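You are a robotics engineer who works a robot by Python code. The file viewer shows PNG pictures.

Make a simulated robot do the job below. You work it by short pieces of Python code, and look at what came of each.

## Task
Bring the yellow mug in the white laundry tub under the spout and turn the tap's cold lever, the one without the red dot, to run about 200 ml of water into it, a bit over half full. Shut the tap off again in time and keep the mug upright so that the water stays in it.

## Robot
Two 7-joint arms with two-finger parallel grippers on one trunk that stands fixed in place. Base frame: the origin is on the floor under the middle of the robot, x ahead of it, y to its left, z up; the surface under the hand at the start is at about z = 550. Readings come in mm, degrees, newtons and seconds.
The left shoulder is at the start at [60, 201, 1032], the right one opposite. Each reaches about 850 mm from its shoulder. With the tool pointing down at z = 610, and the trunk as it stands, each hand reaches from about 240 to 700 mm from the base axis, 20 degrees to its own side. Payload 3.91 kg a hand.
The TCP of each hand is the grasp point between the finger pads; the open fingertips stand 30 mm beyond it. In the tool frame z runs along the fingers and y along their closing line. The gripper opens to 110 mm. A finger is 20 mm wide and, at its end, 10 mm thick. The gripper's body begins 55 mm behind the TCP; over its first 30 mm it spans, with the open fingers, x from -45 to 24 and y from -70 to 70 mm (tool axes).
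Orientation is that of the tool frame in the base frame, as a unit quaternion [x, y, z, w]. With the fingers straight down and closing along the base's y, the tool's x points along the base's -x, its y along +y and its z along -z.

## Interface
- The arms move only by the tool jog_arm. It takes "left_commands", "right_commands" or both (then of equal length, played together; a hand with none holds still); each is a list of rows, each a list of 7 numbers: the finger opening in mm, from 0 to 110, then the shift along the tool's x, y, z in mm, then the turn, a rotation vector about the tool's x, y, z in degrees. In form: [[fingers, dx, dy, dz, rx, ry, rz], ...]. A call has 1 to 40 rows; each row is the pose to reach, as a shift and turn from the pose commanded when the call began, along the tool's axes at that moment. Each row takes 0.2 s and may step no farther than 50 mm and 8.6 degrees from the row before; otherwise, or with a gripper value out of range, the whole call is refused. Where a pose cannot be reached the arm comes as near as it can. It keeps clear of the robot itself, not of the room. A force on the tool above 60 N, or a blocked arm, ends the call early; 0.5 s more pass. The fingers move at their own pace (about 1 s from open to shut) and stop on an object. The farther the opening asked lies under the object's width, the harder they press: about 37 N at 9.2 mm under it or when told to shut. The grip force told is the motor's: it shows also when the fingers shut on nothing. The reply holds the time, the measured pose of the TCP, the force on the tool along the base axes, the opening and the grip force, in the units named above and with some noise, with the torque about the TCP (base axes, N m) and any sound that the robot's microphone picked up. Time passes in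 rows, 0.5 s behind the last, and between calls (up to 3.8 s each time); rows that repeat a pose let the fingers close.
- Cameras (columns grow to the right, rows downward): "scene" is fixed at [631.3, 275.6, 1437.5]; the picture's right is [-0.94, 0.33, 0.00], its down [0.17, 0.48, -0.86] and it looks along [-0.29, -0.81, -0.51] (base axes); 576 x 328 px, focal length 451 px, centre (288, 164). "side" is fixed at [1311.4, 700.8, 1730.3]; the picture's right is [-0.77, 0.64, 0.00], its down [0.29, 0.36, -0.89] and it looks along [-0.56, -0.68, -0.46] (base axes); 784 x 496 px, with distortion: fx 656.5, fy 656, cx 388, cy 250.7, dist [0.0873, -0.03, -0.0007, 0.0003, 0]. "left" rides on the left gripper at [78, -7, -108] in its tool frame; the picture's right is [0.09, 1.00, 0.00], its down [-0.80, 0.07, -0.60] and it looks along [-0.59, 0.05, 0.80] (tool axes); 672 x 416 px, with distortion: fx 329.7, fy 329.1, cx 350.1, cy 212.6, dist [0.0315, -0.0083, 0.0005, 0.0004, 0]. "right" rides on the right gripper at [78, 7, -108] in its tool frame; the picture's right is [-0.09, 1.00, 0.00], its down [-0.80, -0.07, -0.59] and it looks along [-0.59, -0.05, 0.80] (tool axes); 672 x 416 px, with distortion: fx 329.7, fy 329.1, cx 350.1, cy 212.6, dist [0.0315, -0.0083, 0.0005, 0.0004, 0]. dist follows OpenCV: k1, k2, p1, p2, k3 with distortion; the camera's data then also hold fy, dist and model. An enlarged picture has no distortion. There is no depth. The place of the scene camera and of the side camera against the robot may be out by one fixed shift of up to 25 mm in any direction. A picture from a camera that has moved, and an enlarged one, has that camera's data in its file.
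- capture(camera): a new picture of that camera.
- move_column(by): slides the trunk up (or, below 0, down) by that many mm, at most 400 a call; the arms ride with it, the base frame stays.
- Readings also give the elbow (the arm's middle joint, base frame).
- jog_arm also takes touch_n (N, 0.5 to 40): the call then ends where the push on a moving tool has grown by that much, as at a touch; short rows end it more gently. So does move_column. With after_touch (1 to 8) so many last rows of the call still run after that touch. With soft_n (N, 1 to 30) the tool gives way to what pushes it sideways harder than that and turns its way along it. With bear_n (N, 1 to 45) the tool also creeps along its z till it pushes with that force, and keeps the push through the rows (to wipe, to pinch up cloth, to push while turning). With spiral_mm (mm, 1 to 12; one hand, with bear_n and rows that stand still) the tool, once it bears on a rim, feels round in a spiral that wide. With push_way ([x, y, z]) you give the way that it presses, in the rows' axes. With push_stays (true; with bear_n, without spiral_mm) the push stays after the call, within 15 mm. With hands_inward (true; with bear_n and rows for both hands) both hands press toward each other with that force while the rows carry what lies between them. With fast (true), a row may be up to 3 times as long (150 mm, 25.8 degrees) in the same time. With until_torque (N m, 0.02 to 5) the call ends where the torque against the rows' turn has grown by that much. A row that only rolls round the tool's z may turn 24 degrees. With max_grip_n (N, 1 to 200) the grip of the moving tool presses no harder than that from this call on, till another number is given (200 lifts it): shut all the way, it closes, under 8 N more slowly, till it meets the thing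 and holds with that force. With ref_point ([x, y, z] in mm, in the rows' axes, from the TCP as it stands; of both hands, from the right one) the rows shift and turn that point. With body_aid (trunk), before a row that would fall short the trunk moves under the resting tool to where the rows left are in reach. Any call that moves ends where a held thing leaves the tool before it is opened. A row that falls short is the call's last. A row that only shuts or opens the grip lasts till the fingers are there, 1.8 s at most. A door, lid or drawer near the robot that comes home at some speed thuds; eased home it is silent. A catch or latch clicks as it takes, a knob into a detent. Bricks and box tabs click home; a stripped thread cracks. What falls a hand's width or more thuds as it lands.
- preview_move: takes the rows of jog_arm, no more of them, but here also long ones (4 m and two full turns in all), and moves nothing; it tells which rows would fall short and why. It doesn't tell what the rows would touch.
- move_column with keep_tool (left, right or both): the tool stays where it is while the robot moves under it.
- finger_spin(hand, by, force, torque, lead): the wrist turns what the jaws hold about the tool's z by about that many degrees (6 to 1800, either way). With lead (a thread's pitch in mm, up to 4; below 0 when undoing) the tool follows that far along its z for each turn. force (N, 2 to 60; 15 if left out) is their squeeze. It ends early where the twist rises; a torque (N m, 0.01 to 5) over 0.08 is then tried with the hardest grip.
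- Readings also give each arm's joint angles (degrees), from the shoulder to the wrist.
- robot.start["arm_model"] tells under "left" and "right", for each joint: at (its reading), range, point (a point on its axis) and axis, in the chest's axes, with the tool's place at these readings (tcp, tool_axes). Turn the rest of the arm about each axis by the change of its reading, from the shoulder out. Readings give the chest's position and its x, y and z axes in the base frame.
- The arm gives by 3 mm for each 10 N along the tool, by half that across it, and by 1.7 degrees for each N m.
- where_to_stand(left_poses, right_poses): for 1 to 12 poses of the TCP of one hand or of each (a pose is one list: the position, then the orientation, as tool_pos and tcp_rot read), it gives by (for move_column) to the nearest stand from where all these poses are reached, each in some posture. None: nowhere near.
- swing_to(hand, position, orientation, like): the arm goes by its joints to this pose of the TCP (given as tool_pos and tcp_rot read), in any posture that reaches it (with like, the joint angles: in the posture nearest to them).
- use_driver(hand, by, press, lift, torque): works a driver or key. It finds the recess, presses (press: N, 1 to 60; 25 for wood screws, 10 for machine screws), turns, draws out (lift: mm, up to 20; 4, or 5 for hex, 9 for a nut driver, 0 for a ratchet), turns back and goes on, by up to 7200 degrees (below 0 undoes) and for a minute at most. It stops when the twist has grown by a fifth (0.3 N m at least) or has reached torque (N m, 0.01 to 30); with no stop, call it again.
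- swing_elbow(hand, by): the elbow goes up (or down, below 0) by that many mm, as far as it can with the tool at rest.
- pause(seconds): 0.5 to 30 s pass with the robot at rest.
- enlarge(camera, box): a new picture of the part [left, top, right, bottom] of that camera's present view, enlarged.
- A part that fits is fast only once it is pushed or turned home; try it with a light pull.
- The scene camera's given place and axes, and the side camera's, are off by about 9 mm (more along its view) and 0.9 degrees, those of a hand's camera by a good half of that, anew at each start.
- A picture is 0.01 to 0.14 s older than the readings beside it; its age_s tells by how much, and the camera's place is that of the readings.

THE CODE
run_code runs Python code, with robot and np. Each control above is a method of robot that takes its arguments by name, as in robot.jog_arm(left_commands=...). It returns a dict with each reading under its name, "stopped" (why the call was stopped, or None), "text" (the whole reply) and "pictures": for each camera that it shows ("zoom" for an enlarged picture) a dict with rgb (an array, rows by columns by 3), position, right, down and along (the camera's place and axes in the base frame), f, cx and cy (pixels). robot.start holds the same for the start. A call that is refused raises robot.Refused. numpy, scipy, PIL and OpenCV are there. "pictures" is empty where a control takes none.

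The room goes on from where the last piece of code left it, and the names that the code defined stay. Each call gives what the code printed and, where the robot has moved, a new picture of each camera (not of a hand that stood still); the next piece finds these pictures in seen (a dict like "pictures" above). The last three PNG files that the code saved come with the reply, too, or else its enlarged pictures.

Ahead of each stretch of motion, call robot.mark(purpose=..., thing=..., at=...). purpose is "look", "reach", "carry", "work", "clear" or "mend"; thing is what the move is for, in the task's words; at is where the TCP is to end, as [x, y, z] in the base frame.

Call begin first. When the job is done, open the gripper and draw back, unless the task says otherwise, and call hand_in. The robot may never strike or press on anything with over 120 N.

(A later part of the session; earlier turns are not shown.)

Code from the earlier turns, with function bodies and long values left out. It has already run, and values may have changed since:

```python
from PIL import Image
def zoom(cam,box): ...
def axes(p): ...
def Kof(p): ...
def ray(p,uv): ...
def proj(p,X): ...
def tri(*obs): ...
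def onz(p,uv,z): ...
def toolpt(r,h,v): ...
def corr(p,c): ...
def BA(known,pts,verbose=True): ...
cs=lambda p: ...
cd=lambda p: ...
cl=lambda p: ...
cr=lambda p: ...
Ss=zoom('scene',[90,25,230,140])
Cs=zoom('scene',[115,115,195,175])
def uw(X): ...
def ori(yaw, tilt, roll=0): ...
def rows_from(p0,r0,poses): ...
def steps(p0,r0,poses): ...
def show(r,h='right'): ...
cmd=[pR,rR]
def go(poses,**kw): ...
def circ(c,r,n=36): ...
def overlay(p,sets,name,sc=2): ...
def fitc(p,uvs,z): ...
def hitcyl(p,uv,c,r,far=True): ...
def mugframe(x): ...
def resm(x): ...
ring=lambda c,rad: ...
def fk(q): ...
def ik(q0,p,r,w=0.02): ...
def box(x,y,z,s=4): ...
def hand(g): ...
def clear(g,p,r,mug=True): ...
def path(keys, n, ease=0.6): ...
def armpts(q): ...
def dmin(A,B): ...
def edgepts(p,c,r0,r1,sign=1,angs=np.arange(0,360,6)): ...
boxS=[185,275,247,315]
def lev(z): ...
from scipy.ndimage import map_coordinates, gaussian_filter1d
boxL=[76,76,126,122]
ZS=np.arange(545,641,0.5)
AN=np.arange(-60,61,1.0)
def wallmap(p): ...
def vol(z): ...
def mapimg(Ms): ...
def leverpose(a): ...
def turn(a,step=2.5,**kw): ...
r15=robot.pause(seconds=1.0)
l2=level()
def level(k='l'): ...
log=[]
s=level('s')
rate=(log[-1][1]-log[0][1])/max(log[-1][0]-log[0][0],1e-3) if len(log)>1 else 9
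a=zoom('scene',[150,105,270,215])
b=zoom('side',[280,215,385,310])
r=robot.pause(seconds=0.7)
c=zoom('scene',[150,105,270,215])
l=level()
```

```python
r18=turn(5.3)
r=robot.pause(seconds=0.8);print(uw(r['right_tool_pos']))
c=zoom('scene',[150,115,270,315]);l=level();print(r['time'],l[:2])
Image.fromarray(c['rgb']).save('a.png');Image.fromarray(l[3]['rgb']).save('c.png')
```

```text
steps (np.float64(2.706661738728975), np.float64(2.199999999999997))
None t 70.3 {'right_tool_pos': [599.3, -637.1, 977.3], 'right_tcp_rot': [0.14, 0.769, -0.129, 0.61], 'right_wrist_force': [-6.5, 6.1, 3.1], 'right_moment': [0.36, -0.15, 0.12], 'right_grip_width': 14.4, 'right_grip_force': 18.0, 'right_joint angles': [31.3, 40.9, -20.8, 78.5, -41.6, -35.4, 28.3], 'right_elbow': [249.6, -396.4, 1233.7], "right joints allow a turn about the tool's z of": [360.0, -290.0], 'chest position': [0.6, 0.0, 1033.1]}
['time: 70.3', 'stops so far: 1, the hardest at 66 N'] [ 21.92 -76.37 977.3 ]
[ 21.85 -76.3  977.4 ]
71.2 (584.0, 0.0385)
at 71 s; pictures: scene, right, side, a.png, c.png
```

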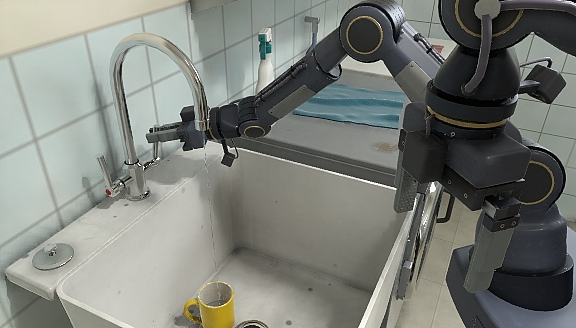

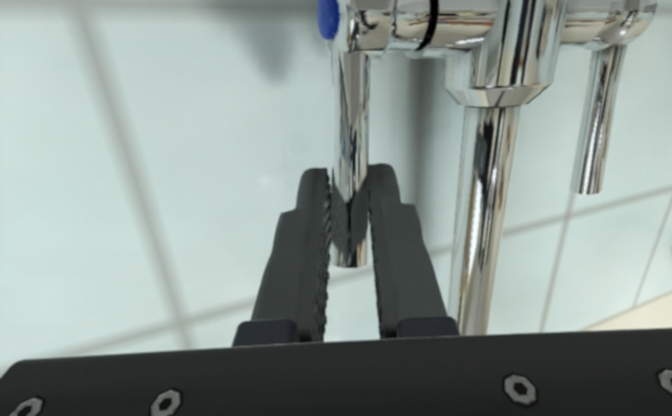

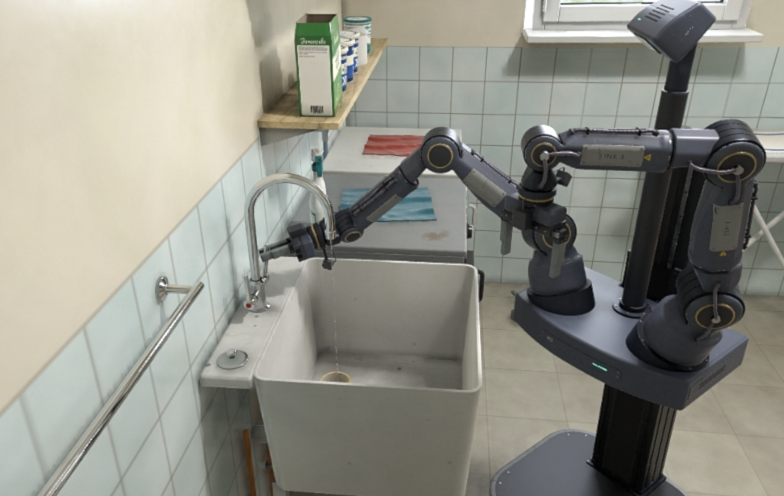

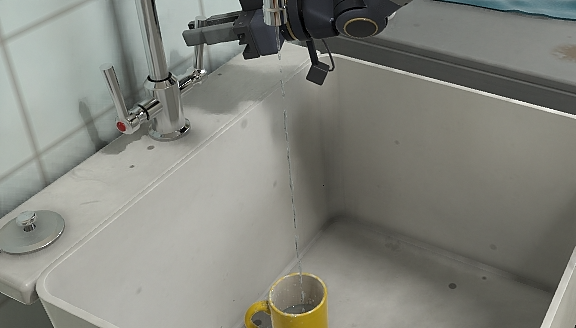

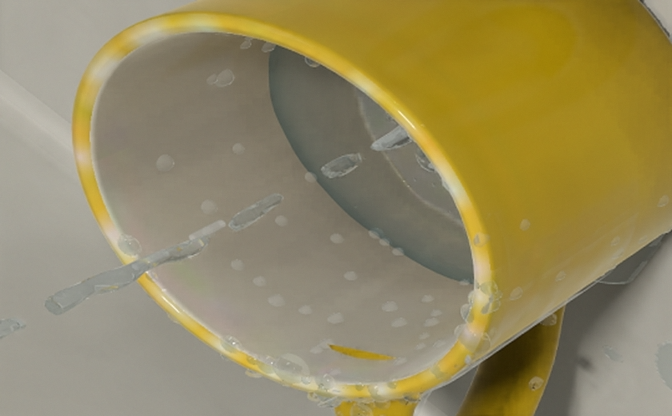

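```python
log=[]
for i in range(40):
    l=level(); s=level('s'); r=robot.pause(seconds=0.6); log.append((r['time']-0.7,l[0],s[0])); print(log[-1],l[1],s[1])
    A=np.array(log[-8:]); est=A[-1,1:].mean()
    if len(A)>=4: est=np.polyval(np.polyfit(A[:,0],A[:,1:].mean(1),1),r['time']+0.7)
    if est>=605.3: break
r19=turn(-4,step=2.4)
r=robot.pause(seconds=1.0);show(r);print(uw(r['right_tool_pos']))
l=level();s=level('s');print(l[:2],s[:2])
Image.fromarray(mapimg([s[2],l[2]])).save('a.png');Image.fromarray(l[3]['rgb']).save('b.png');Image.fromarray(zoom('scene',[110,95,230,185])['rgb']).save('c.png')
```

```text
(75.6, 587.5, 588.5) 0.0515 0.0462
(76.6, 589.0, 589.5) 0.0508 0.0475
(77.5, 589.5, 590.0) 0.0533 0.0482
(78.5, 591.0, 591.0) 0.0524 0.0471
(79.39999999999999, 592.0, 593.0) 0.0453 0.0478
(80.39999999999999, 593.0, 593.5) 0.0523 0.0482
(81.3, 594.0, 594.5) 0.0535 0.0518
(82.3, 594.5, 595.5) 0.053 0.0517
(83.2, 596.0, 596.5) 0.0509 0.0529
(84.1, 596.5, 597.5) 0.0515 0.0453
(85.1, 598.0, 598.0) 0.0513 0.047
(86.0, 598.5, 599.5) 0.0526 0.0457
(87.0, 600.5, 600.5) 0.0507 0.0477
(87.89999999999999, 601.0, 601.0) 0.0523 0.049
(88.89999999999999, 601.5, 602.5) 0.0546 0.0495
(89.8, 603.0, 603.5) 0.0563 0.0492
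(90.8, 603.5, 604.0) 0.0495 0.0471
steps (np.float64(2.8604288015096926), np.float64(2.325000000000009))
None t 92.8 {'right_tool_pos': [605.8, -645.1, 979.5], 'right_tcp_rot': [0.167, 0.812, -0.089, 0.552], 'right_wrist_force': [-6.8, 7.9, 1.4], 'right_moment': [0.35, -0.16, 0.01], 'right_grip_width': 14.3, 'right_grip_force': 17.1, 'right_joint angles': [34.8, 39.5, -14.2, 72.0, -66.7, -22.3, 52.8], 'right_elbow': [237.4, -408.2, 1236.6], "right joints allow a turn about the tool's z of": [360.0, -300.0], 'chest position': [0.7, 0.1, 1033.0]}
['time: 92.8', 'stops so far: 1, the hardest at 66 N'] [ 11.67 -77.43 979.5 ]
None t 93.8 {'right_tool_pos': [605.8, -645.1, 979.5], 'right_tcp_rot': [0.168, 0.812, -0.09, 0.551], 'right_wrist_force': [-6.8, 8.1, 0.1], 'right_mean force': [-7.72, 7.49, 0.13], 'right_moment': [0.41, -0.12, 0.09], 'right_grip_width': 14.3, 'right_grip_force': 17.5, 'right_joint angles': [34.8, 39.5, -14.2, 72.0, -66.7, -22.2, 52.9], 'right_elbow': [237.4, -408.2, 1236.6], 'chest position': [0.7, 0.1, 1033.0]}
[ 11.67 -77.43 979.5 ]
(603.5, 0.0542) (604.0, 0.0506)
at 95 s; pictures: scene, right, side, a.png, b.png, c.png
```

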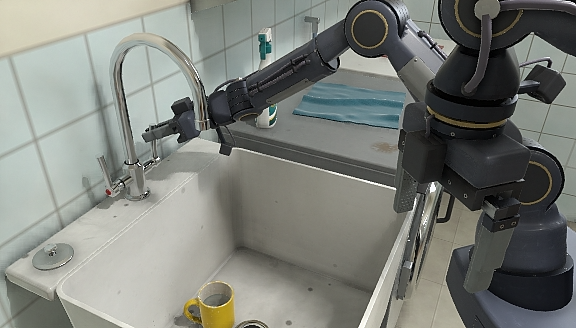

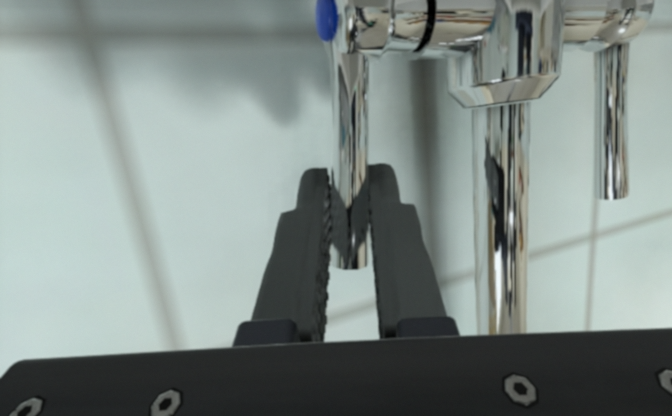

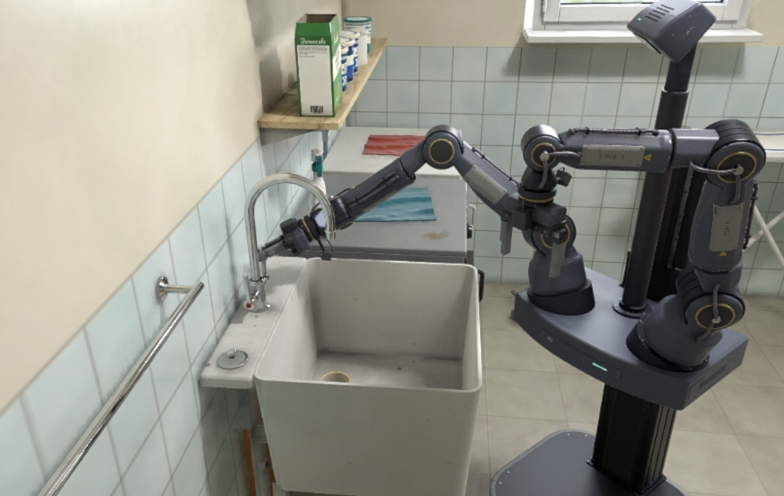

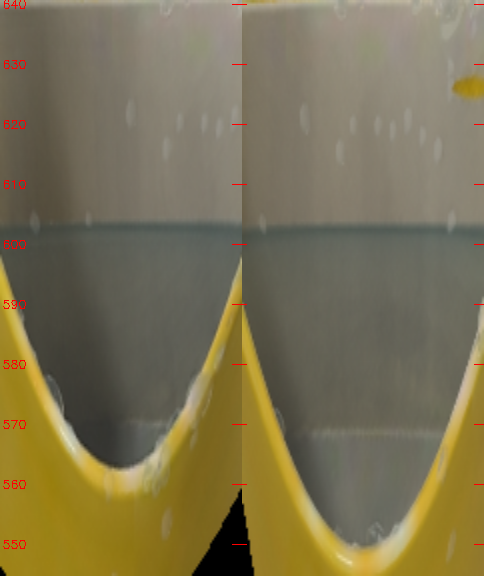

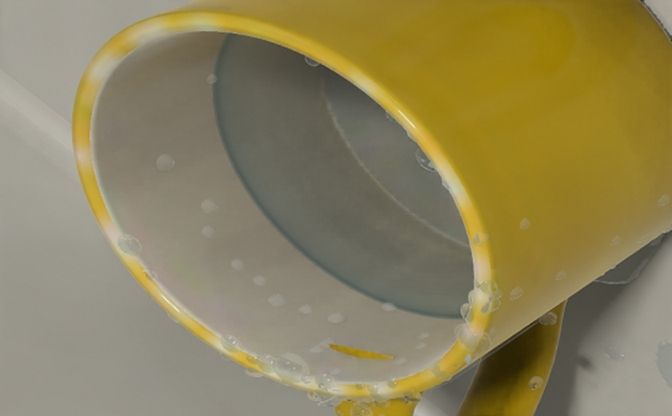

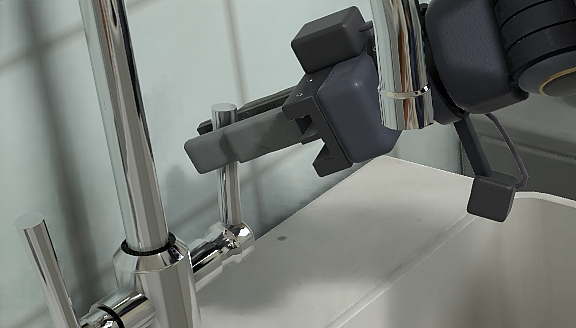

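```python
pe=cmd[0]-cmd[1].apply([0,0,115])+[0,0,15]
robot.mark(purpose='clear',thing="tap's cold lever",at=list(map(float,pe)))
r20=go([(50,cmd[0],cmd[1])]*2)
if r20['right_grip_width']>45:
    r21=go(path([(0,50,cmd[0],cmd[1]),(1,80,pe,cmd[1])],14,ease=0.7))
r=robot.pause(seconds=2.0)
l=level();s=level('s');print(l[:2],s[:2],vol(l[0]+0.8))
Cs2=zoom('scene',[115,115,195,175])
Image.fromarray(np.vstack([Cs['rgb'],Cs2['rgb']])).save('a.png');Image.fromarray(zoom('scene',[150,235,300,328])['rgb']).save('b.png');Image.fromarray(np.vstack([Ss['rgb'],zoom('scene',[90,25,230,140])['rgb']])).save('c.png')
```

```text
steps (np.float64(0.0), np.float64(0.0))
None t 96.5 {'right_tool_pos': [605.4, -644.7, 980.0], 'right_tcp_rot': [0.171, 0.813, -0.084, 0.55], 'right_wrist_force': [1.0, 0.1, -0.2], 'right_mean force': [0.28, -0.86, -0.48], 'right_moment': [-0.01, -0.02, -0.01], 'right_grip_width': 49.9, 'right_grip_force': 0.1, 'right_joint angles': [35.0, 39.1, -13.8, 72.3, -67.8, -22.3, 54.2], 'right_elbow': [232.6, -407.7, 1235.8], "right joints allow a turn about the tool's z of": [350.0, -300.0], 'chest position': [2.0, -1.2, 1033.3]}
steps (np.float64(11.63905176023622), np.float64(0.0))
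None t 99.7 {'right_tool_pos': [509.8, -608.0, 1036.3], 'right_tcp_rot': [0.168, 0.811, -0.097, 0.552], 'right_wrist_force': [-0.1, -0.2, 0.1], 'right_moment': [0.01, 0.01, -0.03], 'right_grip_width': 78.6, 'right_grip_force': 0.1, 'right_joint angles': [33.7, 19.6, -16.6, 95.3, -63.4, -25.3, 44.1], 'right_elbow': [152.1, -371.7, 1309.4], "right joints allow a turn about the tool's z of": [350.0, -300.0], 'chest position': [1.7, -1.1, 1033.3]}
(603.5, 0.0538) (604.0, 0.051) 190.2864861798589
at 102 s; pictures: scene, right, side, a.png, b.png, c.png
```

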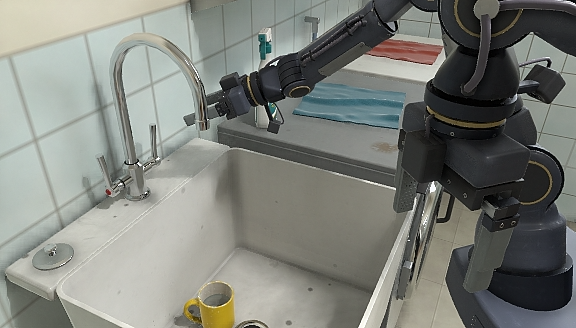

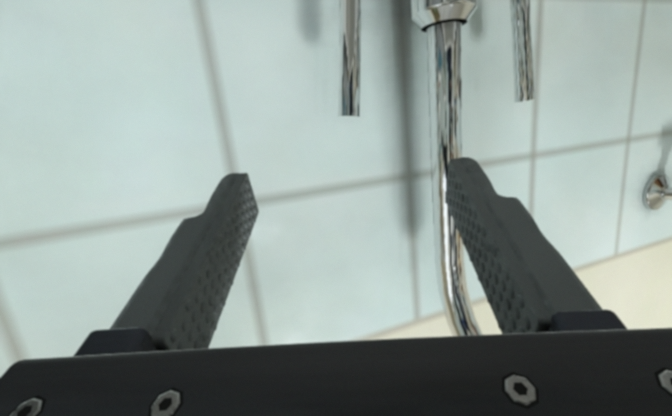

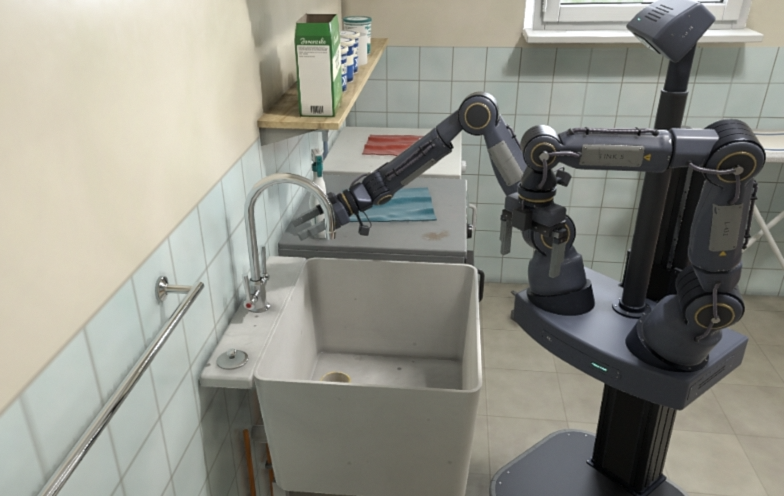

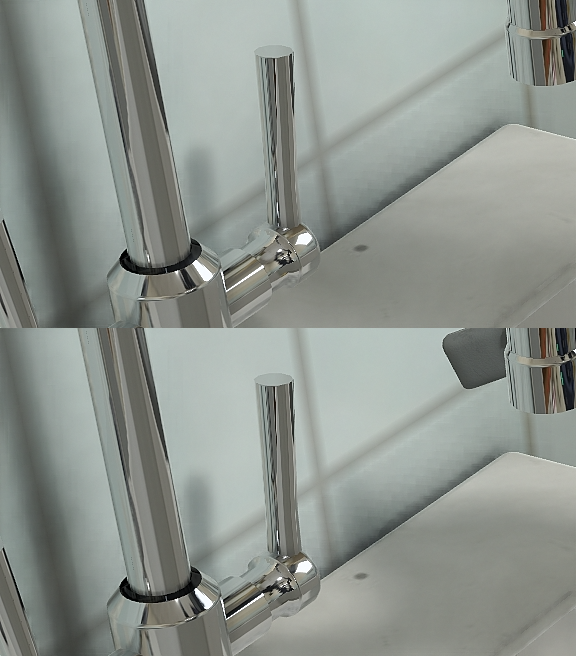

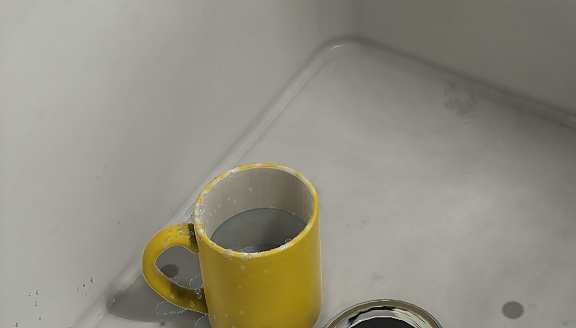

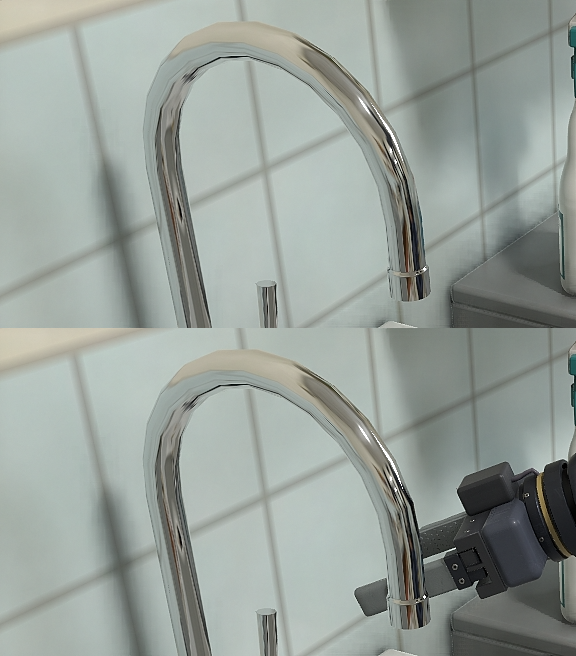

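Request:
hand_in()

```text
Handed in.
```

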